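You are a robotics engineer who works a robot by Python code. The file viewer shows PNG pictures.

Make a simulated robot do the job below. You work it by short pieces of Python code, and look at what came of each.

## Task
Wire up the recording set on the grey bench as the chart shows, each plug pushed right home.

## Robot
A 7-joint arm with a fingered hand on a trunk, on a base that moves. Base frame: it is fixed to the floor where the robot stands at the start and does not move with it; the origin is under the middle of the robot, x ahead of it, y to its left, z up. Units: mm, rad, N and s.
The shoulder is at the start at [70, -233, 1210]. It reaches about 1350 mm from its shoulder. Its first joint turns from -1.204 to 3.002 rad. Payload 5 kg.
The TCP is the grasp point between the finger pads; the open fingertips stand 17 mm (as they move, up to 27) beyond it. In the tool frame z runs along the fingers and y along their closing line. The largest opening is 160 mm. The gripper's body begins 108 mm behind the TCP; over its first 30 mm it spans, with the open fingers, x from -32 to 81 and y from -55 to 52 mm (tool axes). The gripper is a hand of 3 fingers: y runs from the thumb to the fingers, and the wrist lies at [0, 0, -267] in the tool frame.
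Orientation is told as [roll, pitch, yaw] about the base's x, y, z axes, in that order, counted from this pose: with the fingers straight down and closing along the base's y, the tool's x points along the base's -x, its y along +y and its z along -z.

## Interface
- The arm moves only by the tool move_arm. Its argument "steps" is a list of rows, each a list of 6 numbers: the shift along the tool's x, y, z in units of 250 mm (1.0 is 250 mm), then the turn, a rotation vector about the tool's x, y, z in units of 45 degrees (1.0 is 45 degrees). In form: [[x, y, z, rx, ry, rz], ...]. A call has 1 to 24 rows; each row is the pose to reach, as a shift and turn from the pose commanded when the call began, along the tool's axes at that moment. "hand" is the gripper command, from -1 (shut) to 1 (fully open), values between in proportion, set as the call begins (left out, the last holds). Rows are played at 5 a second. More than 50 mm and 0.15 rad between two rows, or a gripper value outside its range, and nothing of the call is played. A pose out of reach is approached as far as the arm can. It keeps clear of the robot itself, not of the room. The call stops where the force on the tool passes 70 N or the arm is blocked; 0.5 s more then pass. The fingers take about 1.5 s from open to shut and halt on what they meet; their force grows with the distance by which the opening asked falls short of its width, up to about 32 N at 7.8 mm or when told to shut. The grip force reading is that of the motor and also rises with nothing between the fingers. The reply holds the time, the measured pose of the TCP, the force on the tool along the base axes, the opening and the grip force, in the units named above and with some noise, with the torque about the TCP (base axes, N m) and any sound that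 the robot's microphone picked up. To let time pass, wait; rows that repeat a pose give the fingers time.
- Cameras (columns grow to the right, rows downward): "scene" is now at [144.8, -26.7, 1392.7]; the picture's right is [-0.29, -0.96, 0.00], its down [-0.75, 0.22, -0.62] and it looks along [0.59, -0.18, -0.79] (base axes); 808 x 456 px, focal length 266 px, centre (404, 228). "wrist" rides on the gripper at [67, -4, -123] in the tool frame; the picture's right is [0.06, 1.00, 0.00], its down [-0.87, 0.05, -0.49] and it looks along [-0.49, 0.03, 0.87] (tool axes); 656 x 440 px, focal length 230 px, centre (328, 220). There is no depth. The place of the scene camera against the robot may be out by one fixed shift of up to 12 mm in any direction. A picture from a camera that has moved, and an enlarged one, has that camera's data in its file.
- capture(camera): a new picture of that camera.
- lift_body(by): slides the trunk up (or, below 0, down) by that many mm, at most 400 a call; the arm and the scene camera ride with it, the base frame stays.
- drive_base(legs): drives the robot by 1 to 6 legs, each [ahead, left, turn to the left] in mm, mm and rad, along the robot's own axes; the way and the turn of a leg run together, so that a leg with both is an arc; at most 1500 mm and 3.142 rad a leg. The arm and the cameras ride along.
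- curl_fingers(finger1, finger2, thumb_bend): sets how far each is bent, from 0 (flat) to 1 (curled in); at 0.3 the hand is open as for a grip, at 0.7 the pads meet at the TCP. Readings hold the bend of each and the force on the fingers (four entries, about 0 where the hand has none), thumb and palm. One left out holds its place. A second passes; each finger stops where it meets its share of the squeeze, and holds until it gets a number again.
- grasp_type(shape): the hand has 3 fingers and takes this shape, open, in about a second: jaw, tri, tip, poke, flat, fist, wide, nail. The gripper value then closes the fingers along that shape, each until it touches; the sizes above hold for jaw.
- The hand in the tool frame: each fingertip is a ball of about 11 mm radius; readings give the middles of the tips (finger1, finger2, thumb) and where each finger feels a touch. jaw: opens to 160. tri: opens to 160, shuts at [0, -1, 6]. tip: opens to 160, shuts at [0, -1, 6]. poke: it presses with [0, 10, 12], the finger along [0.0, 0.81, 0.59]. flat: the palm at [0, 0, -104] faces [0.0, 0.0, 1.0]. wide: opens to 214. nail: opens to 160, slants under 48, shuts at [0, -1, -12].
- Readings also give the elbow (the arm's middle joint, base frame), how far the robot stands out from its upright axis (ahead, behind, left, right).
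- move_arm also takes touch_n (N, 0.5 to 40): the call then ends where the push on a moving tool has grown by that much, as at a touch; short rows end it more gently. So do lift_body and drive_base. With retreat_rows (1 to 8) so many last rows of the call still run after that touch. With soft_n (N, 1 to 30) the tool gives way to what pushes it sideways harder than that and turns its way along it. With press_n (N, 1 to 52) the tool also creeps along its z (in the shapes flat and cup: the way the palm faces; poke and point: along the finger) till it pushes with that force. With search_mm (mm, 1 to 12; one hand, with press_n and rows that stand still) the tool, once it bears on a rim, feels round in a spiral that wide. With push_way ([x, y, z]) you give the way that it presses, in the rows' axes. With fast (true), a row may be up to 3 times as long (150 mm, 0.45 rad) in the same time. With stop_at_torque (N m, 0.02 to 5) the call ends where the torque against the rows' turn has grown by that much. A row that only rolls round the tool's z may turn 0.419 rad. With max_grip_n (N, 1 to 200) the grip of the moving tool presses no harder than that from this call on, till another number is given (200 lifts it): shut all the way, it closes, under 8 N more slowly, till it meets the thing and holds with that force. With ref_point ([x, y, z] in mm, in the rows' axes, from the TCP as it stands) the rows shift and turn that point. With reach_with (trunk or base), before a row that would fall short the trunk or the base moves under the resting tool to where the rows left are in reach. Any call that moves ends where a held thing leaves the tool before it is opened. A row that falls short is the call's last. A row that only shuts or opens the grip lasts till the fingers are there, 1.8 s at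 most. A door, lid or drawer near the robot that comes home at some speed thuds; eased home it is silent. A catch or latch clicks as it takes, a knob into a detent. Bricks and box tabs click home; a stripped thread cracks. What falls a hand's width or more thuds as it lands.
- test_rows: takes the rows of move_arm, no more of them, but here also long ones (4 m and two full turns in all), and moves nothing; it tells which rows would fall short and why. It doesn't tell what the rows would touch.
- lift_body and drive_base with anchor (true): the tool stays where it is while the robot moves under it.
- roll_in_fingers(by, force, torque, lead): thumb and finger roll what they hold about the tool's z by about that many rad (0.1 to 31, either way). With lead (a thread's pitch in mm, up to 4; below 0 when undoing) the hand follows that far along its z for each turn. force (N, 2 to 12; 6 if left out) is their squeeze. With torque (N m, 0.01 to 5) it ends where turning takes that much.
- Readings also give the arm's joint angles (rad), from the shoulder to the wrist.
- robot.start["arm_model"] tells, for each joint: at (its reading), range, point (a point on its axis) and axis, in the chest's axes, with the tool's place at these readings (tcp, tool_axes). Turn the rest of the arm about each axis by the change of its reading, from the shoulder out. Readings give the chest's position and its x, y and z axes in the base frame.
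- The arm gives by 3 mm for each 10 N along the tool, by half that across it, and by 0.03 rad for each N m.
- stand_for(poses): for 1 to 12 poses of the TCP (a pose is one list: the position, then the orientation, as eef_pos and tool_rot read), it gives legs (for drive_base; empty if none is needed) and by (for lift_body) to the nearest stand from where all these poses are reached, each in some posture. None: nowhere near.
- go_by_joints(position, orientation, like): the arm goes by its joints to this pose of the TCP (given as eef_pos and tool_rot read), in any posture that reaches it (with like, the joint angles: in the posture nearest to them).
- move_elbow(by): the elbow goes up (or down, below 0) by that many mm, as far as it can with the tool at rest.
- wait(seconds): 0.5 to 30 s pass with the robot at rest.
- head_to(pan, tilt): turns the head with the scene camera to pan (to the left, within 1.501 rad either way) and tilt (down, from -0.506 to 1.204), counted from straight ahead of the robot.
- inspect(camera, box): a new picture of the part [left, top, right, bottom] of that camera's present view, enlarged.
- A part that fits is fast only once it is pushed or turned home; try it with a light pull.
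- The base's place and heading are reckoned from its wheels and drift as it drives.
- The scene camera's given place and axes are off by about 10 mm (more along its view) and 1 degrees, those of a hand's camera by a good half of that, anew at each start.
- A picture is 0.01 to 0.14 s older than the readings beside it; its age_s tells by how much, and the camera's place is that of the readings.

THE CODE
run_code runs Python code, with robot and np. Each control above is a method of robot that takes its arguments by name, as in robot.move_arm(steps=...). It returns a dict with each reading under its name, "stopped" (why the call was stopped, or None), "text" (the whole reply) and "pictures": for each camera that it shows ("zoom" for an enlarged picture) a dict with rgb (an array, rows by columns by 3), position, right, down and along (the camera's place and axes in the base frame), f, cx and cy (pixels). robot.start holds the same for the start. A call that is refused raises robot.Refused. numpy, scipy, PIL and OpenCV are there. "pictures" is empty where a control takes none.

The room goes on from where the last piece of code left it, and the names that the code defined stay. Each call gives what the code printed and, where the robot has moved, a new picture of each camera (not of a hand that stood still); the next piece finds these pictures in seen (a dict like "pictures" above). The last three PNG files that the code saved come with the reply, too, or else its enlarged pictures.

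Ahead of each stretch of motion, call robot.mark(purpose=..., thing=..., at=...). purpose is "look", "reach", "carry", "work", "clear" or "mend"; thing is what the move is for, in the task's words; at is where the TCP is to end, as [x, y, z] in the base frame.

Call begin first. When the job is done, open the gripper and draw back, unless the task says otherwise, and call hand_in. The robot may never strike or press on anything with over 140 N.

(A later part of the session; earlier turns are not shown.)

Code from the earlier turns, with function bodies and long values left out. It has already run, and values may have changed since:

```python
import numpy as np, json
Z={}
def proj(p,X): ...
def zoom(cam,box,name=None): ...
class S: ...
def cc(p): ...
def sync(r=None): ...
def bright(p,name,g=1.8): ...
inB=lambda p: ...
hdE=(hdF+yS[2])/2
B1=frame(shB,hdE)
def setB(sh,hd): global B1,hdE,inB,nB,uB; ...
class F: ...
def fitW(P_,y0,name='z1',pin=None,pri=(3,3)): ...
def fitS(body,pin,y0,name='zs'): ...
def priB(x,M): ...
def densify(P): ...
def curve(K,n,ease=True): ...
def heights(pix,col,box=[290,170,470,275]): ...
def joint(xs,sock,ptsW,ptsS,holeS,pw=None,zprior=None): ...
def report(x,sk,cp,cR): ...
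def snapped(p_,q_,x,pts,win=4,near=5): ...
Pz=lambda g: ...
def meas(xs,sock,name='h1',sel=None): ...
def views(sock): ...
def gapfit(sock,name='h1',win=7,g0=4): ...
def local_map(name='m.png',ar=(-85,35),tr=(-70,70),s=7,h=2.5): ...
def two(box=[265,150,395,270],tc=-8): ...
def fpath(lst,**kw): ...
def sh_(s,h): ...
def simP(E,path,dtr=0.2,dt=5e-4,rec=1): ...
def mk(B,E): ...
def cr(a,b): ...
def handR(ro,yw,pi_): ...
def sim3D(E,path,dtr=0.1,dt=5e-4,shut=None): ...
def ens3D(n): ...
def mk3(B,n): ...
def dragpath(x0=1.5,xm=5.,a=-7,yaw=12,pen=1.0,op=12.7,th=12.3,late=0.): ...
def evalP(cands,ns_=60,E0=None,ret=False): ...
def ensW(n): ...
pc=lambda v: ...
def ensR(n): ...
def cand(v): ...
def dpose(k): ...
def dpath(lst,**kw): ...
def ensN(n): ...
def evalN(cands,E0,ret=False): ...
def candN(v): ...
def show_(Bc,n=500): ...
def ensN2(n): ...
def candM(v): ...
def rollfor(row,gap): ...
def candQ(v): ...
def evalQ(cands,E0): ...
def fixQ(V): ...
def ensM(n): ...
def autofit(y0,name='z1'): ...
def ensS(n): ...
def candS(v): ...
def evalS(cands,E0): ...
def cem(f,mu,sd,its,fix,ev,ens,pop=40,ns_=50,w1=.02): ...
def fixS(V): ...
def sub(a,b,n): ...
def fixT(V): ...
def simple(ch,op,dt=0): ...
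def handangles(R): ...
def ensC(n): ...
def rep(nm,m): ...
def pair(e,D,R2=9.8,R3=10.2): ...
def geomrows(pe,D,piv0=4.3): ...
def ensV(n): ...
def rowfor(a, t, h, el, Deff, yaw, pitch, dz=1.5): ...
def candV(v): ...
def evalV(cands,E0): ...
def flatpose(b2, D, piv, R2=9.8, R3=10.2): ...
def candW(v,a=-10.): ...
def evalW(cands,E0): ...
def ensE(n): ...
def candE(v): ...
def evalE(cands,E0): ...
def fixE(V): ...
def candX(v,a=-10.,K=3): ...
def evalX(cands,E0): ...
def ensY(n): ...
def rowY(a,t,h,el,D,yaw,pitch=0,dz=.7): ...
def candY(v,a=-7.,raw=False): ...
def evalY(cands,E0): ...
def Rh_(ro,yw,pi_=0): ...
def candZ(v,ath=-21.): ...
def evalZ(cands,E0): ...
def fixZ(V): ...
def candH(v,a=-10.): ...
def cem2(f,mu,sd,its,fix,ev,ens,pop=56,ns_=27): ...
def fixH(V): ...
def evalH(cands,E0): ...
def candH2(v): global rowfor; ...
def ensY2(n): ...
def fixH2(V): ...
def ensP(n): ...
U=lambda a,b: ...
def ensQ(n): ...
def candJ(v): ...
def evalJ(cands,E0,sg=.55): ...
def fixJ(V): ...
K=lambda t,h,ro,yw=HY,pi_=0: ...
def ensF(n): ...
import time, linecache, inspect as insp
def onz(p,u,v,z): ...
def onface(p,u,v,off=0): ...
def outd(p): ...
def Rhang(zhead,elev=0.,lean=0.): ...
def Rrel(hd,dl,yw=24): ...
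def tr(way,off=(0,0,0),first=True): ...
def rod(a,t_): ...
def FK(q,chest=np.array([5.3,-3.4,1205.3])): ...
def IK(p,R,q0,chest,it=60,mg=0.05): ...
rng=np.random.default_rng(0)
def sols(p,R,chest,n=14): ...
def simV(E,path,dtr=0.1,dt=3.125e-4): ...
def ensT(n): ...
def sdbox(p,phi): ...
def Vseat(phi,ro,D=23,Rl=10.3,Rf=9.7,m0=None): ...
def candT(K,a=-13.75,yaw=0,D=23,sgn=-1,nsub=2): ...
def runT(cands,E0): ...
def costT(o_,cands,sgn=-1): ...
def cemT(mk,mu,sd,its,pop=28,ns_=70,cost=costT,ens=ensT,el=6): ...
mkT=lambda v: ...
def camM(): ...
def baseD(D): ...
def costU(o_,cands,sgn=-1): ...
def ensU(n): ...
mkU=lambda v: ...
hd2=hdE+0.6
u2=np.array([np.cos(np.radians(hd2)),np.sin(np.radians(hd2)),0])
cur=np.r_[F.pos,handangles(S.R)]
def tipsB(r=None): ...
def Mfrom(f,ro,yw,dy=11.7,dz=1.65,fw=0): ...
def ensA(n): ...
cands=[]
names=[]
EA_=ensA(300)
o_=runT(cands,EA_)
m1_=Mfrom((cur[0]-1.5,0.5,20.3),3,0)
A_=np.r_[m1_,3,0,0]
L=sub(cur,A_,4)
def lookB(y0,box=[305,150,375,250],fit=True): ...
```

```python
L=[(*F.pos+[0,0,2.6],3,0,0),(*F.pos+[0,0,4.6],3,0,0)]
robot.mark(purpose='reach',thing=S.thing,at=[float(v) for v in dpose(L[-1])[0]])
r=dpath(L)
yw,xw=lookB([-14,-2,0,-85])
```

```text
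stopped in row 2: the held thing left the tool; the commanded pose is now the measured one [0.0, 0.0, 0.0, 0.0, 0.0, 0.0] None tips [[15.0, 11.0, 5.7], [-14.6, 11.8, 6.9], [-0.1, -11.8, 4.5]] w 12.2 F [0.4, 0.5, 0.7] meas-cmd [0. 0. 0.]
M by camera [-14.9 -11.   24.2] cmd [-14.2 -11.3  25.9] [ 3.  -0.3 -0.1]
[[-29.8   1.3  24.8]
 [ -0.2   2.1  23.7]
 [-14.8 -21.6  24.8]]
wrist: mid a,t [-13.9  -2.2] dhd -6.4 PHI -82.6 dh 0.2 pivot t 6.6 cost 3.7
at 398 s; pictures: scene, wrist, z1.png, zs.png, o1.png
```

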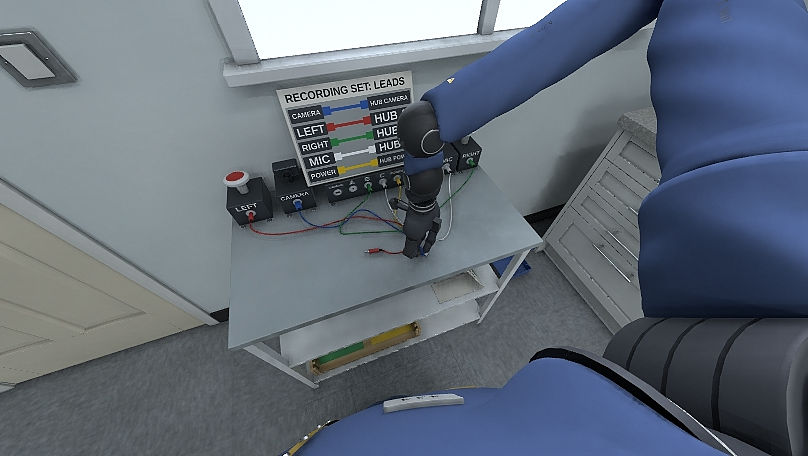

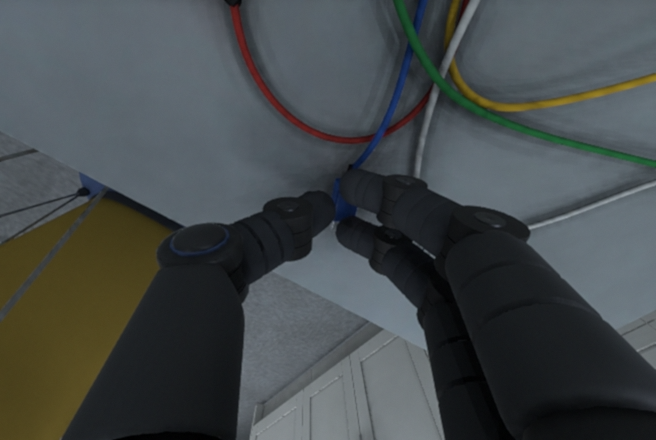

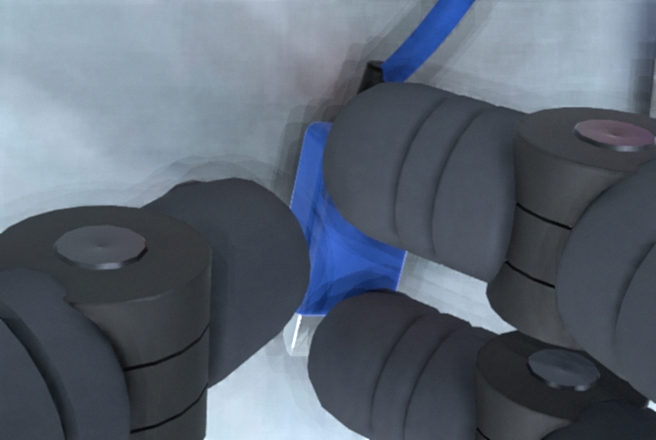

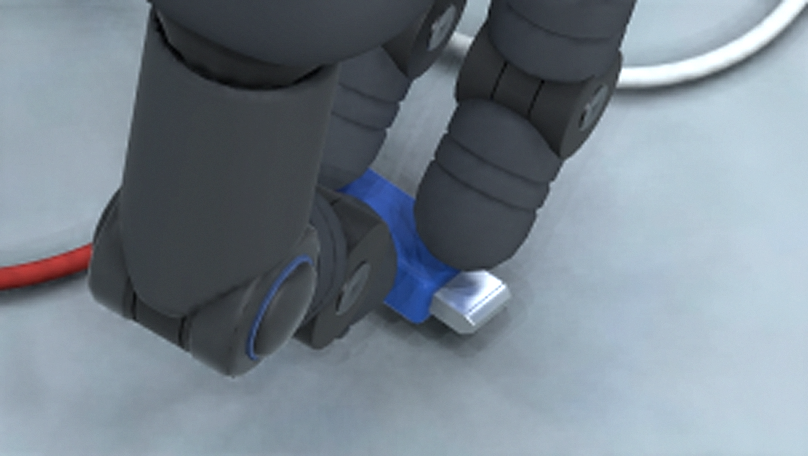

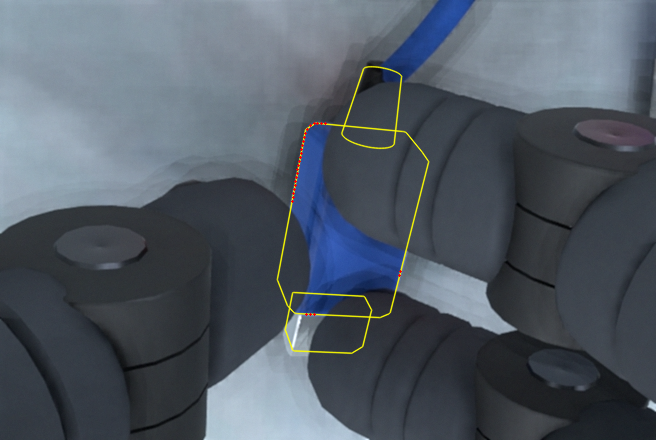

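```python
robot.mark(purpose='reach',thing=S.thing,at=[float(v) for v in S.p])
r=robot.curl_fingers(finger1=0.724,finger2=0.724,thumb_bend=0.73);S.last=r;print(r['fingertips'],r['bend'],r['finger forces'],r.get('touch'),np.array(r['eef_pos'])-S.p)
yw,xw=lookB([-14,-2,-6,-80],fit=False)  or (None,None)
```

```text
[[15.5, 6.8, 4.3], [-14.8, 7.2, 4.6], [0.7, -7.7, 2.1]] [0.72, 0.72, 0.71] [0.1, 0.1, 0.0, 0.0, 0.0, 0.1] None [0. 0. 0.]
M by camera [-14.9 -11.   24.2] cmd [-14.2 -11.3  25.9] [ 3.  -0.3 -0.1]
[[-30.4  -2.9  26. ]
 [ -0.1  -2.6  25.8]
 [-15.7 -17.5  27.5]]
at 399 s; pictures: scene, wrist, z1.png, zs.png
```

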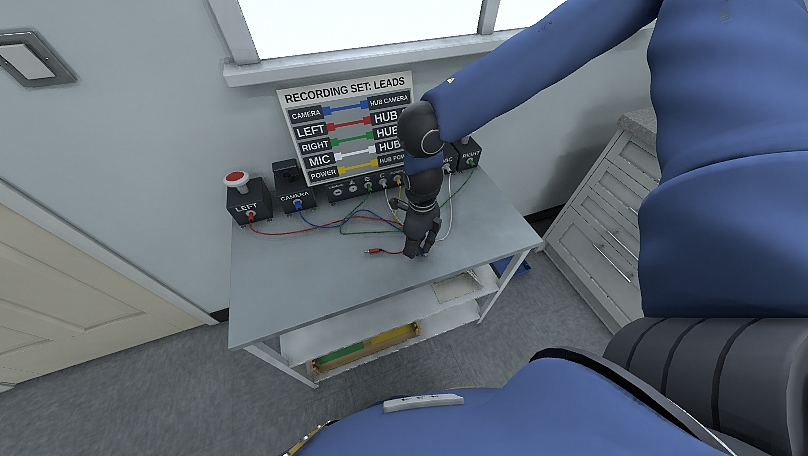

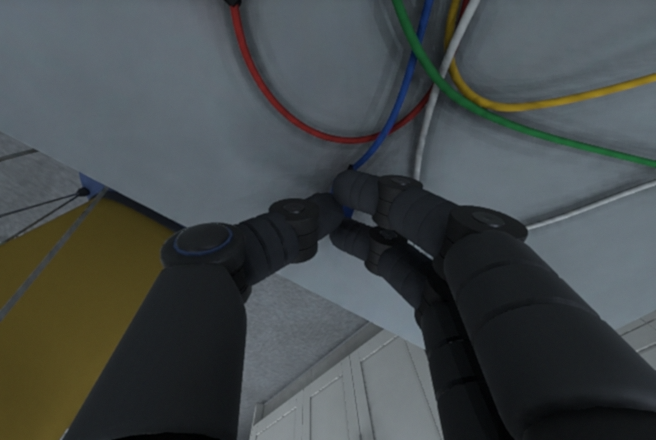

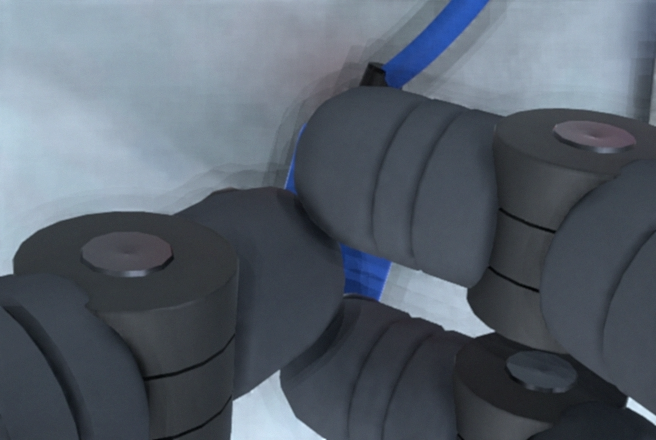

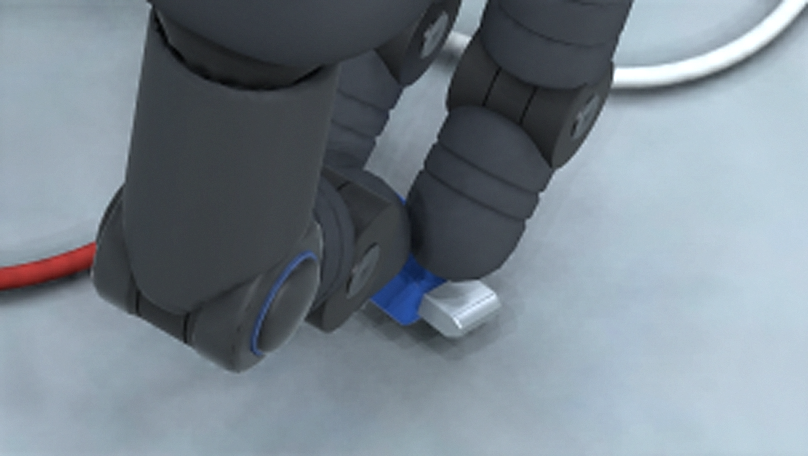

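```python
ys=fitS([(372,299),(382,309),(392,318),(402,324),(413,322)],[(421,318),(438,330),(456,337),(470,330),(499,307),(498,295),(482,281)],[-14,-3,-8,-76])
yw,xw=fitW(np.array([(303,128),(298,142),(293,160),(286,188),(390,263),(386,280),(381,297)],float),ys,pri=(2,3))
```

```text
scene: mid a,t [-14.1  -2.1] dhd -11.6 PHI -73.4 pivot t 7.4 cost 3.5
wrist: mid a,t [-16.8  -3. ] dhd -10.8 PHI -80.4 dh 0.0 pivot t 5.9 cost 1.7
at 399 s; pictures: o2.png, o1.png
```

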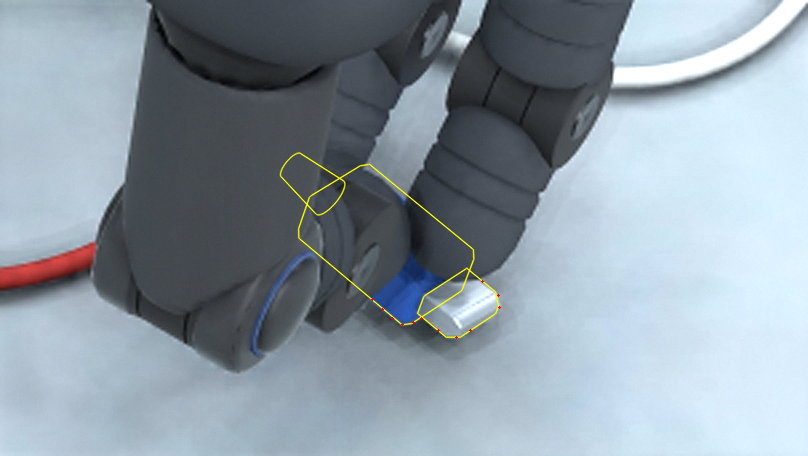

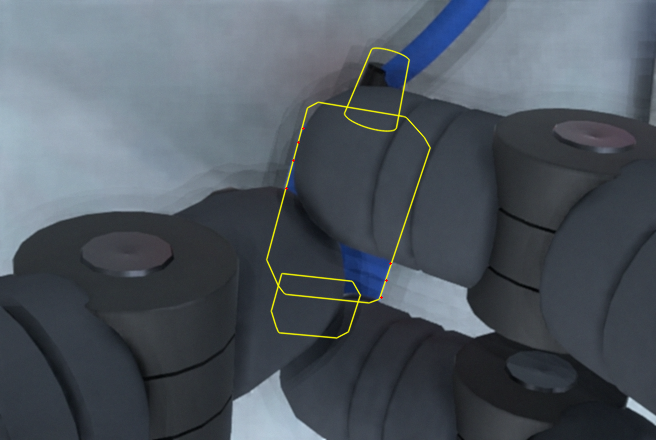

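```python
hd2=hdE-11;u2=np.array([np.cos(np.radians(hd2)),np.sin(np.radians(hd2)),0]);setB(B1(-14.3,3.85,0)+13.75*u2,hd2)
F.ref=np.array([0,-.4,3.3]);F.pos=camM()+[0,0,.6];cur=np.r_[F.pos,handangles(S.R)];print(cur.round(1));print(tipsB().round(1))
def ensB(n):
    E=ensA(n);U=lambda a,b:rng.uniform(a,b,n)
    E.update(ph0=U(-89,-85),x0=U(-1.3,1.3),yw0=U(-5,3),a0=U(-2,1),dh=U(-.8,.8),dt1=U(-.5,.5),dt2=U(-.5,.5),dt3=U(-.5,.5),dh3=U(0,1.2),nh=U(-1.5,.2),tnl=U(11.8,13.3),k=E['W']*U(4.5,14),t0=0*E['W'],co=np.exp(U(np.log(.25),np.log(1.2))));return E
def candG(yw=14,ro=6,gaps=(24.8,29,33),hs=(19,15.8,13.8,11.3),ap=-14.5,dt_=0,ros=None):
    ros=ros or (ro,4,3,2);M_=lambda h,r_,g_,l=0:(ap-7.5*np.cos(np.radians(yw)),dt_-7.5*np.sin(np.radians(yw)),h,r_,yw,0,g_,l)
    rows=[M_(24.5,ros[0],14.8),M_(22,ros[0],14.8),M_(hs[0],ros[0],14.8),M_(hs[0],ros[0],14.8)]
    for i,g_ in enumerate(gaps): rows+=[M_(hs[i],ros[i],g_),M_((hs[i]+hs[i+1])/2,ros[i+1],g_),M_(hs[i+1],ros[i+1],g_),M_(hs[i+1],ros[i+1],g_)]
    h=hs[-1];g_=gaps[-1];rows+=[M_(h,ros[-1],g_,5)]*2+[M_(h+3,ros[-1],g_,5),M_(h+7,ros[-1],g_,5),M_(h+7,ros[-1],g_,5)]
    return np.array(rows)
names=[dict(),dict(yw=22),dict(yw=8),dict(gaps=(24.8,31,31),hs=(19,15.8,12.5,11.3)),dict(gaps=(27,32,32),hs=(18,14.5,12,11.3)),dict(dt_=1.5),dict(dt_=-1.5),dict(hs=(20.5,17.3,15.3,11.3))]
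cands=[candG(**k) for k in names];EB_=ensB(250);t0_=time.time();o_=runT(cands,EB_);print(time.time()-t0_)
for i,nm in enumerate(names):
    fl=lambda j:(abs(o_[j,3,i]+90)<14).mean().round(2);f=o_[-1,:,i]
    print(nm,'flat',[fl(j) for j in (2,6,10,14,16)],'lifted',((abs(f[3]+90)<20)&(f[2]>8)).mean().round(2),'yaw',np.percentile(o_[14,4,i],[5,50,95]).round(0),'F',[np.median(o_[j,5:8,i].sum(0)).round(1) for j in (2,6,10,14)])
print(np.median(o_[:,:,0],2).round(1))
```

```text
[-13.2  -6.3  27.1   3.1  10.9   0.6]
[[-29.7  -2.1  26. ]
 [ -0.1   4.   25.8]
 [-12.5 -13.7  27.5]]
20.017776012420654
{} flat [np.float64(0.8), np.float64(0.43), np.float64(0.6), np.float64(0.62), np.float64(0.63)] lifted 0.06 yaw [-55.  -1.   7.] F [np.float32(6.4), np.float32(5.3), np.float32(4.5), np.float32(1.3)]
{'yw': 22} flat [np.float64(0.81), np.float64(0.55), np.float64(0.76), np.float64(0.78), np.float64(0.8)] lifted 0.18 yaw [-50. -11.  10.] F [np.float32(6.2), np.float32(6.2), np.float32(5.5), np.float32(3.4)]
{'yw': 8} flat [np.float64(0.89), np.float64(0.43), np.float64(0.47), np.float64(0.52), np.float64(0.56)] lifted 0.02 yaw [-54.  -5.   3.] F [np.float32(6.4), np.float32(5.0), np.float32(4.3), np.float32(1.1)]
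{'gaps': (24.8, 31, 31), 'hs': (19, 15.8, 12.5, 11.3)} flat [np.float64(0.8), np.float64(0.43), np.float64(0.66), np.float64(0.71), np.float64(0.73)] lifted 0.06 yaw [-55.  -1.   8.] F [np.float32(6.4), np.float32(5.3), np.float32(3.5), np.float32(4.5)]
{'gaps': (27, 32, 32), 'hs': (18, 14.5, 12, 11.3)} flat [np.float64(0.81), np.float64(0.61), np.float64(0.68), np.float64(0.7), np.float64(0.73)] lifted 0.08 yaw [-54.  -2.   7.] F [np.float32(8.0), np.float32(5.8), np.float32(2.7), np.float32(3.1)]
{'dt_': 1.5} flat [np.float64(0.88), np.float64(0.66), np.float64(0.7), np.float64(0.7), np.float64(0.71)] lifted 0.01 yaw [-61.  -2.   7.] F [np.float32(6.2), np.float32(6.6), np.float32(6.0), np.float32(2.6)]
{'dt_': -1.5} flat [np.float64(0.93), np.float64(0.42), np.float64(0.72), np.float64(0.69), np.float64(0.77)] lifted 0.11 yaw [-48.  -2.   8.] F [np.float32(5.3), np.float32(6.1), np.float32(4.8), np.float32(2.0)]
{'hs': (20.5, 17.3, 15.3, 11.3)} flat [np.float64(0.82), np.float64(0.32), np.float64(0.43), np.float64(0.46), np.float64(0.5)] lifted 0.07 yaw [-52.   0.   9.] F [np.float32(4.1), np.float32(2.9), np.float32(2.4), np.float32(0.4)]
[[-14.    0.4   5.8 -87.8  -0.8   0.    0.4   0.4   1.    0.   18.2  23.7  23.7]
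 [-14.    0.4   5.3 -89.6  -1.1   0.    2.8   2.4   4.6   0.   18.2  22.6  22.5]
 [-14.    0.3   5.3 -89.6  -1.6   0.    3.2   2.8   5.3   0.   18.2  22.3  22.2]
 [-14.1   0.4   7.4 -89.8  -1.8   0.    0.    0.4   3.2   0.   26.3  21.4  20.3]
 [-14.1   0.9   7.7 -89.5  -1.3   0.    0.5   0.6   2.4   0.   27.7  19.8  19.3]
 [-14.    0.7   7.4 -89.7  -1.7   0.5   1.3   1.3   0.    0.   28.1  18.4  18.3]
 [-13.8   0.5   7.1 -89.7  -1.7   0.6   1.5   1.5   0.    0.   28.2  18.1  18. ]
 [-13.7   0.2   6.9 -89.8  -2.5   0.    0.4   0.5   0.    0.   31.4  17.5  17.2]
 [-13.6   0.1   6.7 -89.9  -2.6   0.2   0.8   0.9   0.    0.   32.   16.7  16.7]
 [-13.6   0.    6.3 -89.9  -2.3   0.4   1.1   1.3   0.    0.   32.3  16.1  16.2]
 [-13.6  -0.    6.1 -89.9  -2.2   0.5   1.2   1.4   0.    0.   32.5  15.9  16. ]
 [-13.4  -0.    6.6 -88.6  -2.    0.    0.1   0.1   0.    0.   35.3  15.   15. ]
 [-13.3  -0.2   6.5 -88.3  -1.7   0.    0.1   0.3   0.    0.   35.7  14.   14.3]
 [-13.2  -0.3   6.3 -89.2  -1.4   0.    0.1   0.5   0.    0.   35.8  12.9  13.4]
 [-13.2  -0.3   6.3 -89.5  -1.2   0.    0.1   0.5   0.    0.7  35.9  12.6  13.2]
 [-12.8  -0.5   6.3 -89.6   0.8   1.5   2.    3.5   0.    0.3  32.3  12.6  13.4]
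 [-12.7  -0.5   6.4 -89.6   1.7   2.1   2.3   4.3   0.    0.2  31.5  12.6  13.5]
 [-12.6  -0.4   7.3 -88.8   1.1   1.5   2.3   3.9   0.    0.   31.   14.1  15. ]
 [-12.4  -0.2   8.2 -87.3  -5.5   0.1   1.3   2.    0.    0.   28.6  17.3  18.2]
 [-12.3  -0.5   8.4 -87.6  -7.7   0.    1.3   1.7   0.    0.   27.1  18.4  19.4]]
at 399 s; pictures: none, as the robot has not moved
```

```python
srcV=insp.getsource(simV)
s2=srcV.replace("[z-.6,z-.6,z+.6+g('dh3')]],f4);L[1]+=q*sg","[z-.6,z-.6,z+.6+g('dh3')]],f4);L[1]+=q*sg;ee=e+q;L[2,:2]+=f4(.52)*np.maximum(11.2-ee[:2],0);L[2,2]+=f4(.17)*np.maximum(17-ee[2],0)+f4(.4)*np.maximum(12-ee[2],0);a3=an+f4(.022)*np.maximum(14-ee[2],0);OF[1,9:]=np.sin(a3)*g('tnl');OF[2,9:]=-np.cos(a3)*g('tnl')")
assert s2!=srcV;exec(s2)
def ensH(n):
    E=ensA(n);U=lambda a,b:rng.uniform(a,b,n);dh=U(0,1.5)
    E.update(ph0=U(-79,-74),x0=1.25+U(-.9,.9),yw0=U(-2.5,2.5),a0=U(-1,1),dh=dh,dt1=U(-.6,.6),dt2=U(-.6,.6),dt3=U(-.7,.7),dh3=U(-.5,.5),nh=10.8-(11.35+dh+U(-.5,.5)),tnl=12.2+dh+U(-.6,.5),k=E['W']*np.exp(U(np.log(4.5),np.log(13))),t0=0*dh,tf=E['W']*U(0,.5),tna=U(-12,2),co=np.exp(U(np.log(.25),np.log(1.2))));return E
F.ref=np.array([0,-.3,6.0]);F.pos=camM()-[0,0,.7];cur=np.r_[F.pos,handangles(S.R)];print(cur.round(1))
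def thumbrow(a,x,h,ro,yw,gap,lim=0):
    e=gap/2;dz=.6+.17*max(17-e,0)+.4*max(12-e,0);Rh=handR(*np.radians(np.array([[ro],[yw],[0.]])))[:,:,0]
    return (*(np.array([a,-x,h])-Rh@np.array([0,-e,dz])),ro,yw,0,gap,lim)
G0=14.8;G1=34.0
def candH(v):
    r0=(*cur[:5],0,G0,0);k=v[:12].reshape(3,4);rows=[r0]*2;prev=r0
    for x,h,ro,a in k:
        nx=thumbrow(a,x,h,ro,v[12],G0);rows+=sub(prev,nx,2);prev=nx
    rows+=[prev,(*prev[:6],G1,0),(prev[0],prev[1],prev[2]+v[13],*prev[3:6],G1,0)];return np.array(rows+[rows[-1]])
def costH(o_,cands):
    f=o_[-1];lean=-f[3];c_=np.array([c[-1] for c in cands]);at=c_[:,0]+17*np.sin(np.radians(c_[:,4]));rel=at[:,None]-(f[0]+13.75)
    ok=(lean>62)&(lean<98)&(abs(f[4])<14);Fm=o_[:,5:8].sum(1).max(0)
    return ok,ok.mean(1)-.2*(np.clip(75-lean,0,75)/75).mean(1)-.01*np.clip(Fm-2,0,20).mean(1)-.006*np.abs(rel+19).mean(1),Fm
muH=np.array([11,26,-2,-14, 5,25.5,5,-17, 0,26,8,-18.5, 12,.5]);sdH=np.array([1.5,.8,5,1.5]*3+[3,.6])
t0_=time.time();muH,sdH=cemT(candH,muH,sdH,8,cost=costH,ens=ensH,pop=26,ns_=80);print(time.time()-t0_);print(muH[:12].reshape(3,4).round(1),muH[12:].round(1))
o_=runT([candH(muH)],ensH(600));print(np.median(o_[:,:,0],2).round(1));print(np.percentile(o_[-1,:5,0],[3,20,50,80,97],axis=1).round(1))
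```

```text
[-13.2  -6.1  23.1   3.1  10.9   0.6]
0 mean path 0.55 0.45 best 0.71 0.63 F 1.9
1 mean path 0.62 0.56 best 0.75 0.68 F 3.4
2 mean path 0.59 0.51 best 0.71 0.62 F 4.4
3 mean path 0.7 0.63 best 0.76 0.71 F 2.3
4 mean path 0.69 0.61 best 0.78 0.71 F 2.5
5 mean path 0.76 0.69 best 0.89 0.82 F 1.8
6 mean path 0.84 0.79 best 0.89 0.85 F 2.6
7 mean path 0.94 0.9 best 0.94 0.9 F 2.4
84.80268502235413
[[ 10.   28.3  -5.2 -11.1]
 [  4.4  24.6  -5.7 -17.3]
 [ -0.7  27.   14.7 -23.1]] [11.5  1. ]
[[-13.9   0.8   6.9 -79.    3.7   0.    0.    0.    0.    0.   17.5  25.7  27.5]
 [-13.9   0.9   6.9 -78.2   3.8   0.1   0.    0.    0.1   0.   17.4  25.5  28. ]
 [-13.9   1.    7.  -77.3   3.9   0.1   0.    0.    0.1   0.   17.3  25.   28.7]
 [-14.    0.8   6.5 -81.2   3.7   0.1   0.    0.    0.3   0.   17.2  23.8  28. ]
 [-14.4   0.7   5.6 -88.1   3.5   0.9   1.4   0.    2.5   0.   16.8  22.6  26.6]
 [-14.5   1.9   6.8 -79.9   3.3   0.    0.    0.    0.1   0.   17.2  23.9  26.5]
 [-14.7   3.5   8.1 -69.6   3.4   0.    0.    0.    0.    0.   17.6  27.7  27.3]
 [-14.7   4.4   8.7 -61.6   3.7   0.    0.    0.    0.    0.   17.6  29.3  27.8]
 [-14.2   0.5   5.4 -90.2   4.7   0.    0.    1.3   1.6   0.   32.6  30.   23.3]
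 [-14.2   0.5   5.5 -90.1   4.6   0.    0.    0.6   0.8   0.   34.2  30.9  23.4]
 [-14.2   0.5   5.5 -90.1   4.7   0.    0.    0.5   0.7   0.   34.7  31.2  23.5]]
[[ -35.4   -3.4    5.4 -100.8  -11. ]
 [ -19.6   -0.7    5.5  -90.3    1.1]
 [ -14.2    0.5    5.5  -90.1    4.7]
 [ -13.3    6.7    8.1  -89.9    8.4]
 [ -12.8   24.7   16.9   -0.    13.6]]
at 399 s; pictures: none, as the robot has not moved
```

```python
s3_=s2.replace("np.minimum(f4(.3),f4(.5)/(1+CM*4))*f4(.6)","f4(.3)/(1+CM*10)").replace("-da)*f4(.08)","-da)*f4(.03)").replace("N=np.maximum(kf*pen+f4(.002)*vn,0)","N=np.maximum(kf*pen+f4(.004)*vn,0)").replace("cb=f4(.003)","cb=f4(.004)").replace("-f4(.012)*Wv;","-f4(.03)*Wv;")
exec(s3_)
_ensH=ensH
def ensH(n):
    E=_ensH(n);E['ph0']=np.full(n,-89.);E['x0']=E['x0']-1.25;return E
o_=runT([candH(muH)],ensH(600));print(costH(o_,[candH(muH)])[0].mean());print(np.median(o_[:,:,0],2).round(1));print(np.percentile(o_[-1,:5,0],[3,20,50,80,97],axis=1).round(1));print(np.percentile(o_[0,:5,0],[3,20,50,80,97],axis=1).round(1))
def ensB(n):
    E=ensH(n);U=lambda a,b:rng.uniform(a,b,n);E.update(x0=U(-1.3,1.3),yw0=U(-4,4));return E
names=[dict(),dict(yw=22),dict(gaps=(27,32,32),hs=(18,14.5,12,10.8)),dict(dt_=1.5),dict(dt_=-1.5),dict(hs=(20.5,17.3,15.3,11.3))]
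cands=[candG(**k) for k in names]
for c_ in cands: c_[:,2]-=np.where(c_[:,6]<20,2.3,.7)
o_=runT(cands,ensB(200))
for i,nm in enumerate(names):
    fl=lambda j:float((abs(o_[j,3,i]+90)<14).mean().round(2));f=o_[-1,:,i]
    print(nm,'flat',[fl(j) for j in (2,6,10,14,16)],'lifted',((abs(f[3]+90)<20)&(f[2]>8)).mean().round(2),'yaw',np.percentile(o_[14,4,i],[5,50,95]).round(0),'F',[float(np.median(o_[j,5:8,i].sum(0)).round(1)) for j in (2,6,10,14)])
```

```text
0.89
[[-13.7   0.9   6.7 -80.2   0.7   0.    0.    0.    0.    0.   17.5  25.7  27.5]
 [-13.7   1.    6.8 -79.6   0.7   0.1   0.    0.    0.1   0.   17.4  25.5  28. ]
 [-13.7   1.1   6.8 -78.8   0.7   0.    0.    0.    0.1   0.   17.3  25.   28.7]
 [-13.8   0.7   6.3 -83.    0.5   0.1   0.    0.    0.2   0.   17.2  23.7  27.9]
 [-14.3   0.6   5.4 -88.7   0.3   1.1   2.    0.    3.1   0.   16.9  22.6  26.6]
 [-14.3   1.5   6.6 -81.2   0.1   0.    0.    0.    0.    0.   17.2  24.2  26.6]
 [-14.3   3.3   7.8 -70.3   0.3   0.    0.    0.    0.    0.   17.5  27.8  27.4]
 [-14.3   4.2   8.5 -62.1   0.5   0.    0.    0.    0.    0.   17.5  29.4  27.8]
 [-14.    0.3   5.4 -90.4   1.7   0.    0.    2.1   2.1   0.   32.7  30.   23.3]
 [-14.    0.3   5.5 -90.1   1.8   0.    0.    0.7   0.7   0.   34.3  31.   23.6]
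 [-13.9   0.3   5.5 -90.1   1.9   0.    0.    0.6   0.6   0.   34.6  31.3  23.6]]
[[ -20.    -2.     5.4 -102.8   -9.8]
 [ -17.2   -0.6    5.5  -90.2   -1.8]
 [ -13.9    0.3    5.5  -90.1    1.9]
 [ -13.2    2.8    5.6  -89.9    4.6]
 [ -12.6   17.     8.3   -0.     9.5]]
[[-14.6  -0.3   5.6 -89.2  -2. ]
 [-14.3   0.4   6.3 -83.8  -0.8]
 [-13.7   0.9   6.7 -80.2   0.7]
 [-13.1   1.4   7.  -78.1   2.2]
 [-12.8   1.9   7.1 -76.3   3.8]]
{} flat [0.92, 0.62, 0.69, 0.72, 0.72] lifted 0.04 yaw [-59.  -2.   8.] F [6.300000190734863, 7.5, 7.0, 2.9000000953674316]
{'yw': 22} flat [0.9, 0.68, 0.84, 0.84, 0.84] lifted 0.12 yaw [-55. -16.   9.] F [6.099999904632568, 8.5, 8.199999809265137, 6.300000190734863]
{'gaps': (27, 32, 32), 'hs': (18, 14.5, 12, 10.8)} flat [0.9, 0.83, 0.85, 0.86, 0.86] lifted 0.04 yaw [-62. -32.   5.] F [8.0, 12.399999618530273, 13.800000190734863, 14.300000190734863]
{'dt_': 1.5} flat [0.96, 0.74, 0.82, 0.8, 0.8] lifted 0.02 yaw [-62.  -3.   2.] F [5.800000190734863, 10.800000190734863, 12.300000190734863, 13.699999809265137]
{'dt_': -1.5} flat [0.94, 0.55, 0.75, 0.77, 0.8] lifted 0.06 yaw [-58.  -3.   9.] F [5.800000190734863, 9.0, 9.899999618530273, 11.699999809265137]
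{'hs': (20.5, 17.3, 15.3, 11.3)} flat [0.95, 0.35, 0.49, 0.54, 0.55] lifted 0.05 yaw [-60.   0.   9.] F [3.700000047683716, 3.200000047683716, 2.700000047683716, 0.699999988079071]
at 399 s; pictures: none, as the robot has not moved
```

```python
s4_=s3_.replace("e=P[6]/2\n","et=g('et');e=P[6]-et\n").replace("[e+g('dt1'),e+g('dt2'),-e+g('dt3')]","[e+g('dt1'),e+g('dt2'),-et+g('dt3')]").replace("ee=e+q;","ee=np.array([e,e,et])+q;").replace("(23-P[6])/2),0)","3.5-np.array([P[6]-g('et'),P[6]-g('et'),g('et')])),0)").replace("def simV(","def simW(")
exec(s4_)
def runW(cands,E0):
    n=len(E0['W']);E={k:np.tile(v,len(cands)) for k,v in E0.items()};P_=np.repeat(np.stack(cands,2),n,2);o_=simW(E,P_);return o_.reshape(*o_.shape[:2],len(cands),n)
ET_=7.4
def ensI(n):
    E=ensH(n);E['et']=np.full(n,ET_);return E
def trow(a,x,h,ro,yw,gap,lim=0):
    dz=.6+.17*max(17-ET_,0)+.4*max(12-ET_,0);Rh=handR(*np.radians(np.array([[ro],[yw],[0.]])))[:,:,0]
    return (*(np.array([a,-x,h])-Rh@np.array([0,-ET_,dz])),ro,yw,0,gap,lim)
def candI(v):
    k=v[:21].reshape(7,3);yw,a1,gp=v[21:24];r0=(*cur[:5],0,G0,0);rows=[r0]*2;prev=r0
    for i in range(7):
        g_=G0 if i<2 else gp
        if i==2: rows+=[(*prev[:6],gp,0)]*2;prev=rows[-1]
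        nx=trow(-12.5+(a1+12.5)*min(1,(i+1)/3),*k[i],cur[4]+(yw-cur[4])*min(1,(i+1)/3),g_);rows+=sub(prev,nx,2);prev=nx
    return np.array(rows+[(*prev[:7],5)]*3)
def costI(o_,cands):
    f=o_[-1];lean=-f[3];ok=(abs(lean-90)<14)&(f[6]>.8)&(f[7]>1.5)&(abs(f[4])<25)&(f[10]>24);Fm=o_[:-3,5:8].sum(1).max(0);ml=np.clip(65-(-o_[:,3]).min(0),0,65)/65
    return ok,ok.mean(1)-.3*ml.mean(1)-.01*np.clip(Fm-3,0,20).mean(1)-.01*np.clip(o_[:,9].max(0)-5,0,20).mean(1),Fm
def cemW(mk,mu,sd,its,pop=24,ns_=60,cost=costI,ens=ensI,el=6):
    for it in range(its):
        V_=mu+sd*rng.standard_normal((pop,len(mu)));V_[0]=mu;cands=[mk(v) for v in V_];o_=runW(cands,ens(ns_));ok,sc_,Fm=cost(o_,cands);i=np.argsort(-sc_)[:el]
        print(it,'mean path',ok[0].mean().round(2),sc_[0].round(2),'best',ok[i[0]].mean().round(2),sc_[i[0]].round(2),'F',np.median(Fm[i[0]]).round(1))
        mu=V_[i].mean(0);sd=.7*sd+.3*np.maximum(V_[i].std(0),.3*sd)
    return mu,sd
muI=np.r_[np.array([(12,23.5,10),(11,21,17),(11,21,-2),(13,19.3,-5),(15.5,16.3,0),(17,13.5,4),(17.2,12,6)]).ravel(),13,-18,33.5];sdI=np.r_[np.tile([.8,.6,3],7),2,1,.7]
o_=runW([candI(muI)],ensI(500));print(costI(o_,None)[0].mean());print(np.median(o_[:,:,0],2).round(1));print((o_[:,3,0]<-60).mean(1).round(2))
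```

```text
0.246
[[-13.7   0.9   6.7 -80.1   0.8   0.    0.    0.    0.    0.   17.5  25.7  27.5]
 [-13.7   0.8   6.5 -81.4   0.8   0.1   0.    0.    0.1   0.   17.6  25.4  26.5]
 [-13.8   0.5   6.1 -85.1   0.4   0.1   0.    0.    0.2   0.   17.7  24.9  25. ]
 [-14.    0.6   5.6 -89.    0.6   0.3   0.    0.    0.4   0.   17.7  24.7  23.7]
 [-14.4   1.5   5.5 -89.8   1.    0.6   0.    0.2   1.    0.   17.8  24.6  22.6]
 [-14.6   4.4   7.2 -76.7  -0.2   0.    0.    0.    0.    0.   33.6  27.3  22.2]
 [-14.7   5.2   7.7 -70.1   0.1   0.    0.    0.    0.    0.   35.4  27.8  22.1]
 [-14.7   6.2   8.1 -64.7   0.1   0.    0.    0.    0.    0.   36.   24.5  22.2]
 [-14.8   7.4   8.  -57.6  -0.4   0.    0.    0.    0.    0.   36.   19.1  22.5]
 [-14.8   8.1   8.3 -38.4   0.1   0.1   0.    0.    0.    0.   35.8  15.7  21.9]
 [-14.7   6.8   8.3 -25.3   1.8   0.    0.    0.    0.    0.   35.7  13.6  20.9]
 [-14.5   5.7   8.3 -20.4   3.3   0.    0.    0.    0.    0.   35.8  12.8  19.5]
 [-14.4   4.8   8.3 -17.9   3.6   0.    0.    0.    0.    0.1  36.   12.7  18. ]
 [-14.4   4.    8.3 -15.8   3.5   0.    0.    0.    0.    0.8  36.2  12.6  16.6]
 [-14.3   3.4   8.3 -13.6   3.5   0.    0.    0.    0.    1.4  36.3  12.6  15.3]
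 [-14.3   3.1   8.3 -10.2   3.4   0.    0.    0.    0.    1.7  36.3  12.7  14.4]
 [-14.3   3.    8.3  -6.7   3.4   0.    0.    0.    0.    2.2  36.4  12.7  13.7]
 [-13.8   0.2   8.9   3.9   2.7   1.3   1.7   2.8   0.    2.5  30.9  12.7  16.1]
 [-13.5  -0.7   9.1   6.3   3.4   1.6   1.9   3.3   0.    2.4  30.6  12.7  16.5]
 [-13.3  -1.3   9.1   7.4   3.8   1.9   2.1   3.7   0.    2.3  30.3  12.7  16.7]]
[1.   1.   1.   1.   1.   0.62 0.54 0.52 0.49 0.44 0.42 0.41 0.39 0.39 0.39 0.39 0.4  0.4  0.4  0.4 ]
at 399 s; pictures: none, as the robot has not moved
```

```python
muI=np.r_[np.array([(10.5,24,10),(10,21.3,20),(10.3,21,0),(12,19.3,-5),(14,16.3,0),(15.5,13.5,4),(16,12,6)]).ravel(),13,-18,33.];sdI=np.r_[np.tile([1.3,.9,4],7),3,1.5,1]
t0_=time.time();muI,sdI=cemW(candI,muI,sdI,11);print(time.time()-t0_);print(muI[:21].reshape(7,3).round(1),muI[21:].round(1))
```

```text
0 mean path 0.22 0.01 best 0.65 0.53 F 3.6
1 mean path 0.57 0.45 best 0.58 0.49 F 4.7
2 mean path 0.6 0.49 best 0.6 0.49 F 3.8
3 mean path 0.48 0.36 best 0.62 0.5 F 4.5
4 mean path 0.45 0.32 best 0.6 0.48 F 4.9
5 mean path 0.67 0.58 best 0.73 0.67 F 4.0
6 mean path 0.65 0.58 best 0.83 0.74 F 4.5
7 mean path 0.7 0.63 best 0.8 0.75 F 3.9
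8 mean path 0.82 0.76 best 0.83 0.79 F 3.4
9 mean path 0.72 0.63 best 0.78 0.7 F 3.5
10 mean path 0.82 0.77 best 0.88 0.82 F 4.0
164.56267976760864
[[  9.3  24.3   0.1]
 [  9.2  20.7  19.8]
 [ 10.7  20.7  -3.3]
 [ 14.   19.5 -10.9]
 [ 14.4  15.1  -3.2]
 [ 15.9  12.7   0.7]
 [ 14.9  11.8   5.7]] [ 19.1 -16.2  30.6]
at 399 s; pictures: none, as the robot has not moved
```

```python
E1=ensI(1500);c0_=candI(muI);o_=runW([c0_],E1);ok=costI(o_,None)[0][0];o1_=o_[:,:,0];print(ok.mean());print((o1_[:,3]<-55).mean(1).round(2));print(np.median(o1_[:,:,ok],2).round(1))
bad=o1_[:,3]>-55;first=np.where(bad.any(0),bad.argmax(0),99)
for nm,m_ in (('ok',ok),('rows<=7',first<=7),('rows 8-10',(first>7)&(first<=10)),('later',(first>10)&(first<99)),('end',(first==99)&~ok)):
    if m_.sum()>3: print(nm,m_.sum(),{k:np.percentile(E1[k][m_],[20,50,80]).round(2).tolist() for k in ('mub','muf','mun','x0','dh','dt3','dh3','dR','tna')},'k/W',np.percentile((E1['k']/E1['W'])[m_],[20,50,80]).round(1))
m_=(first==99)&~ok;print(np.median(o1_[-6:,:,m_],2).round(1))
```

```text
0.8093333333333333
[1.   1.   1.   1.   1.   0.95 0.89 0.88 0.9  0.9  0.89 0.89 0.9  0.9  0.9  0.91 0.91 0.91 0.91 0.91]
[[ -13.7    0.9    6.7  -80.4    0.7    0.     0.     0.     0.     0.    17.5   25.7   27.4]
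 [ -13.7    0.6    6.3  -83.7    0.6    0.1    0.     0.     0.1    0.    17.6   24.7   26.7]
 [ -13.9    0.3    5.4  -89.5   -0.1    0.9    0.8    0.     1.8    0.    17.8   23.3   25.7]
 [ -14.1    0.5    5.5  -89.6   -0.1    1.     0.     0.     1.2    0.    18.1   23.8   24.4]
 [ -14.3    1.2    5.4  -90.    -0.5    0.3    0.     1.4    1.7    0.    18.4   25.    22.9]
 [ -14.4    2.1    5.4  -90.1   -1.8    0.     0.     1.4    1.4    0.    31.5   28.    22.4]
 [ -14.4    2.3    5.4  -90.1   -1.7    0.     0.     1.4    1.4    0.    32.9   28.7   22.4]
 [ -14.4    2.1    5.4  -91.1   -1.7    0.     0.     2.3    2.3    0.    33.4   24.9   22.7]
 [ -14.5    1.1    6.4  -98.6   -1.9    0.     0.     3.     3.     0.    33.3   18.7   23.1]
 [ -14.5   -0.4    8.  -110.6   -0.9    0.     0.     1.1    1.     0.    33.3   14.4   22.5]
 [ -14.4    0.5    6.4  -89.9    3.     0.1    0.1    0.     0.     2.5   32.8   11.6   21.4]
 [ -14.3   -0.1    5.8  -89.9    3.7    0.     0.     0.2    0.     4.1   32.7   11.5   20.2]
 [ -14.3    0.2    5.5  -90.1    3.9    0.1    0.     1.     0.     4.6   33.1   11.7   18.5]
 [ -14.4    0.4    5.5  -90.3    4.4    0.3    0.3    1.3    0.     4.9   33.8   11.9   17.4]
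 [ -14.4    0.3    5.5  -90.4    5.     0.5    0.6    1.4    0.     5.3   34.4   12.    16.3]
 [ -14.4    0.6    5.4  -90.2    5.3    0.3    0.5    1.6    0.     3.6   34.8   12.3   15.5]
 [ -14.4    1.3    5.4  -90.1    5.5    0.3    0.6    1.7    0.     2.3   35.1   12.7   14.7]
 [ -14.2    1.3    5.4  -90.2    6.5    1.7    2.1    3.6    0.     2.4   33.3   12.7   15.8]
 [ -14.1    1.3    5.4  -90.5    7.4    2.     2.3    4.1    0.     2.2   32.4   12.8   16.8]
 [ -14.     1.1    5.4  -90.7    8.     2.1    2.3    4.3    0.     2.1   32.    12.8   17.1]]
ok 1214 {'mub': [0.19, 0.24, 0.29], 'muf': [0.21, 0.27, 0.46], 'mun': [0.2, 0.26, 0.33], 'x0': [-0.51, 0.0, 0.53], 'dh': [0.28, 0.7, 1.15], 'dt3': [-0.42, -0.01, 0.4], 'dh3': [-0.29, -0.01, 0.28], 'dR': [-0.7, -0.43, -0.16], 'tna': [-9.1, -4.91, -0.96]} k/W [ 5.4  7.2 10.1]
rows<=7 181 {'mub': [0.18, 0.22, 0.28], 'muf': [0.3, 0.48, 0.67], 'mun': [0.32, 0.43, 0.52], 'x0': [-0.49, 0.01, 0.69], 'dh': [0.24, 0.71, 1.13], 'dt3': [-0.53, -0.16, 0.28], 'dh3': [-0.35, -0.06, 0.29], 'dR': [-0.72, -0.43, -0.15], 'tna': [-10.78, -8.46, -5.2]} k/W [ 7.3  9.4 11.5]
rows 8-10 43 {'mub': [0.18, 0.21, 0.25], 'muf': [0.2, 0.24, 0.51], 'mun': [0.17, 0.21, 0.26], 'x0': [-0.53, 0.16, 0.6], 'dh': [0.56, 0.99, 1.25], 'dt3': [-0.5, -0.26, 0.23], 'dh3': [-0.25, 0.1, 0.33], 'dR': [-0.77, -0.47, -0.26], 'tna': [-10.91, -6.73, -4.38]} k/W [ 9.1 11.3 12.3]
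end 121 {'mub': [0.19, 0.23, 0.29], 'muf': [0.2, 0.29, 0.54], 'mun': [0.19, 0.27, 0.45], 'x0': [-0.64, -0.21, 0.34], 'dh': [0.25, 0.66, 1.19], 'dt3': [-0.36, 0.04, 0.44], 'dh3': [-0.32, -0.03, 0.29], 'dR': [-0.7, -0.43, -0.15], 'tna': [-8.01, -3.08, 0.05]} k/W [ 5.7  8.5 11.6]
[[-10.3 -11.    5.3 -92.4 -38.5   0.    0.   10.3   4.8   2.7  33.4  12.1  18. ]
 [-10.3 -10.8   5.2 -92.3 -37.2   0.    0.   10.7   4.9   0.7  33.9  12.8  17.6]
 [-10.3 -10.2   5.1 -92.3 -35.5   0.    0.   11.1   4.9   0.   34.2  13.6  17.3]
 [-11.3  -6.3   6.3 -96.6 -26.    1.9   1.2  10.    5.    0.9  27.7  13.3  18.4]
 [-11.5  -6.2   6.3 -97.5 -25.9   2.1   2.1  10.1   5.    1.6  25.6  13.1  18.4]
 [-11.6  -6.3   6.3 -97.6 -26.3   2.1   2.4   9.8   5.1   1.   24.7  13.1  18.4]]
at 399 s; pictures: none, as the robot has not moved
```

```python
def prow(a,x,h,ro,yw): return trow(a,x,h,ro,yw,G0)[:6]
K1=prow(-13.8,9.0,24.6,0,13);K2=prow(-15.5,8.3,21.2,22,16)
L=sub(cur,K1,2)+sub(K1,K2,4)
cI=np.array([(*k,G0,0) for k in [cur]*2+L+[L[-1]]*2]);o_=runW([cI],ensI(400));f=o_[-1,:,0];print('model: flat',(abs(f[3]+90)<12).mean(),'thumb N',np.percentile(f[7],[5,50,95]).round(1),'fingers',np.percentile(f[5]+f[6],[5,50,95]).round(1),'t',np.percentile(f[1],[5,50,95]).round(1))
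robot.mark(purpose='work',thing=S.thing,at=[float(v) for v in dpose(L[-1])[0]])
r=dpath(L)
def touchB():
    for nm,v in zip(('f1','f2','th'),S.last.get('touch') or []):
        if v is not None: print('  touch',nm,(inB(S.cp+S.cR@np.array(v))*[1,-1,1]).round(1))
lookB([-14,0,0,-88],fit=False);touchB()
```

```text
model: flat 0.9925 thumb N [0.  0.9 2.2] fingers [0. 0. 0.] t [-0.6  3.   6.2]
None [0.1, 0.0, 0.0, 0.1, 0.0, 0.0] None tips [[15.5, 6.8, 4.3], [-14.8, 7.2, 4.6], [0.7, -7.7, 2.1]] w 5.8 F [0.4, -0.2, -0.2] meas-cmd [-0.7  1.2 -0.3]
M by camera [-16.5  -0.5  21.7] cmd [-17.5  -0.2  20.1] [22.1 16.1 -0.1]
[[-33.4   1.2  24.4]
 [ -4.4   9.5  27.5]
 [-15.1  -8.7  22.8]]
at 401 s; pictures: scene, wrist, z1.png, zs.png
```

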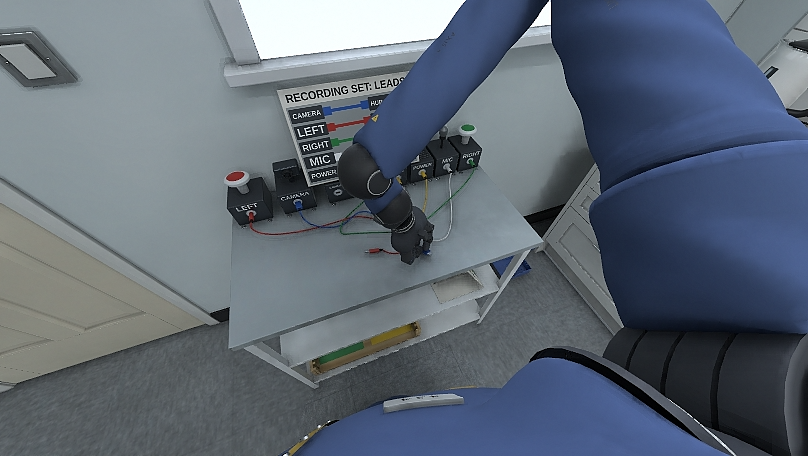

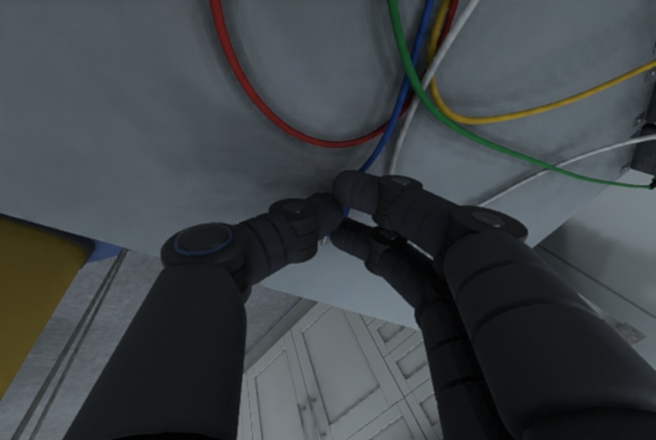

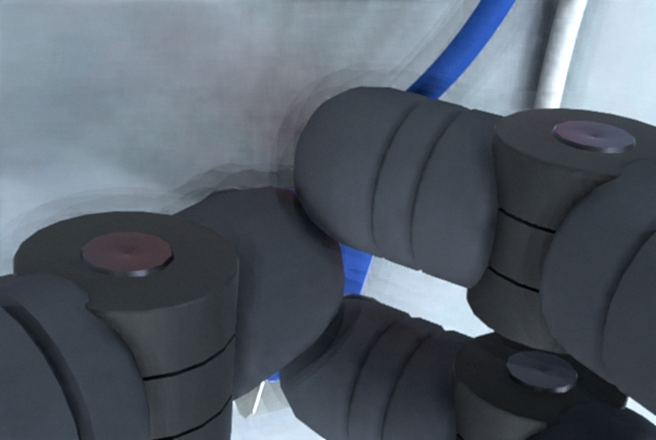

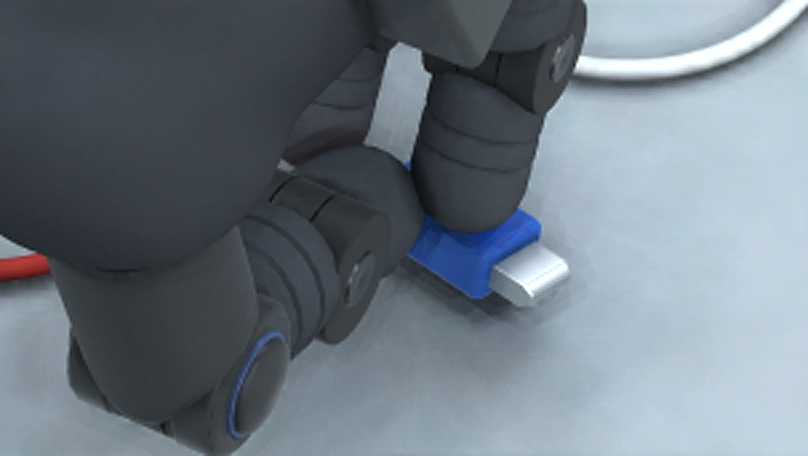

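```python
ys=fitS([(408,256),(440,276),(470,295),(483,297),(541,231),(537,220),(520,208)],[(494,289),(510,299),(528,306),(540,299),(569,276),(568,264),(547,247)],[-6,3,0,-80])
yw,xw=fitW(np.array([(372,256),(366,277),(361,293),(268,380),(277,380)],float),ys,pri=(1.5,3),pin=np.array([(252,415),(240,412),(234,402)],float))
```

```text
scene: mid a,t [-9.  10.3] dhd 6.8 PHI -70.7 pivot t 19.8 cost 7.2
wrist: mid a,t [-1.9 11.1] dhd 5.8 PHI -90.8 dh 0.3 pivot t 19.2 cost 6.4
at 401 s; pictures: o2.png, o1.png
```

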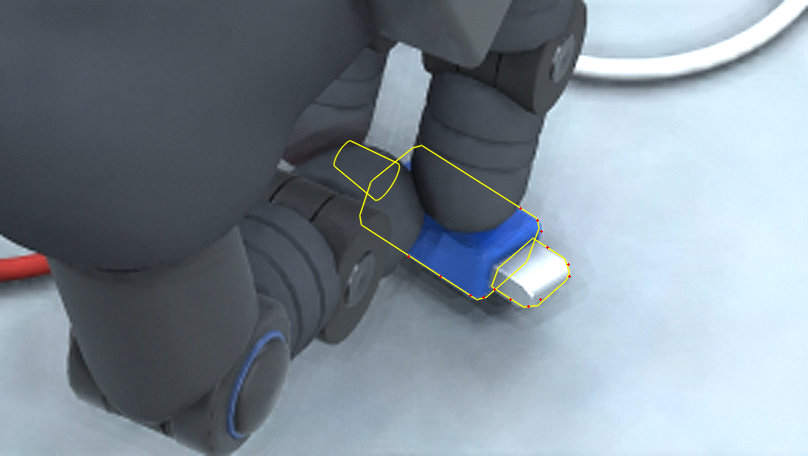

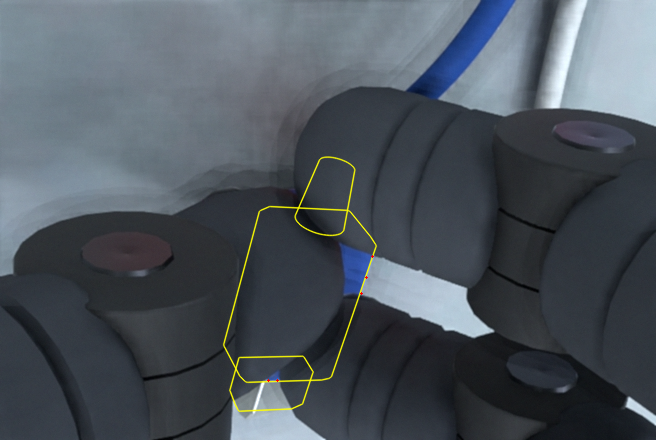

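```python
sc=cc(robot.capture(camera='scene')['pictures']['scene']);c=proj(sc,B1(-8,-9,8));zoom('scene',[c[0]-11,c[1]-7,c[0]+11,c[1]+5.4],'zs');bright(Z['zs'],'zs.png',1.25)
zoom('wrist',[312,195,362,255],'z1');bright(Z['z1'],'z1.png',1.6)
```

```text
at 401 s; pictures: zs.png, z1.png
```

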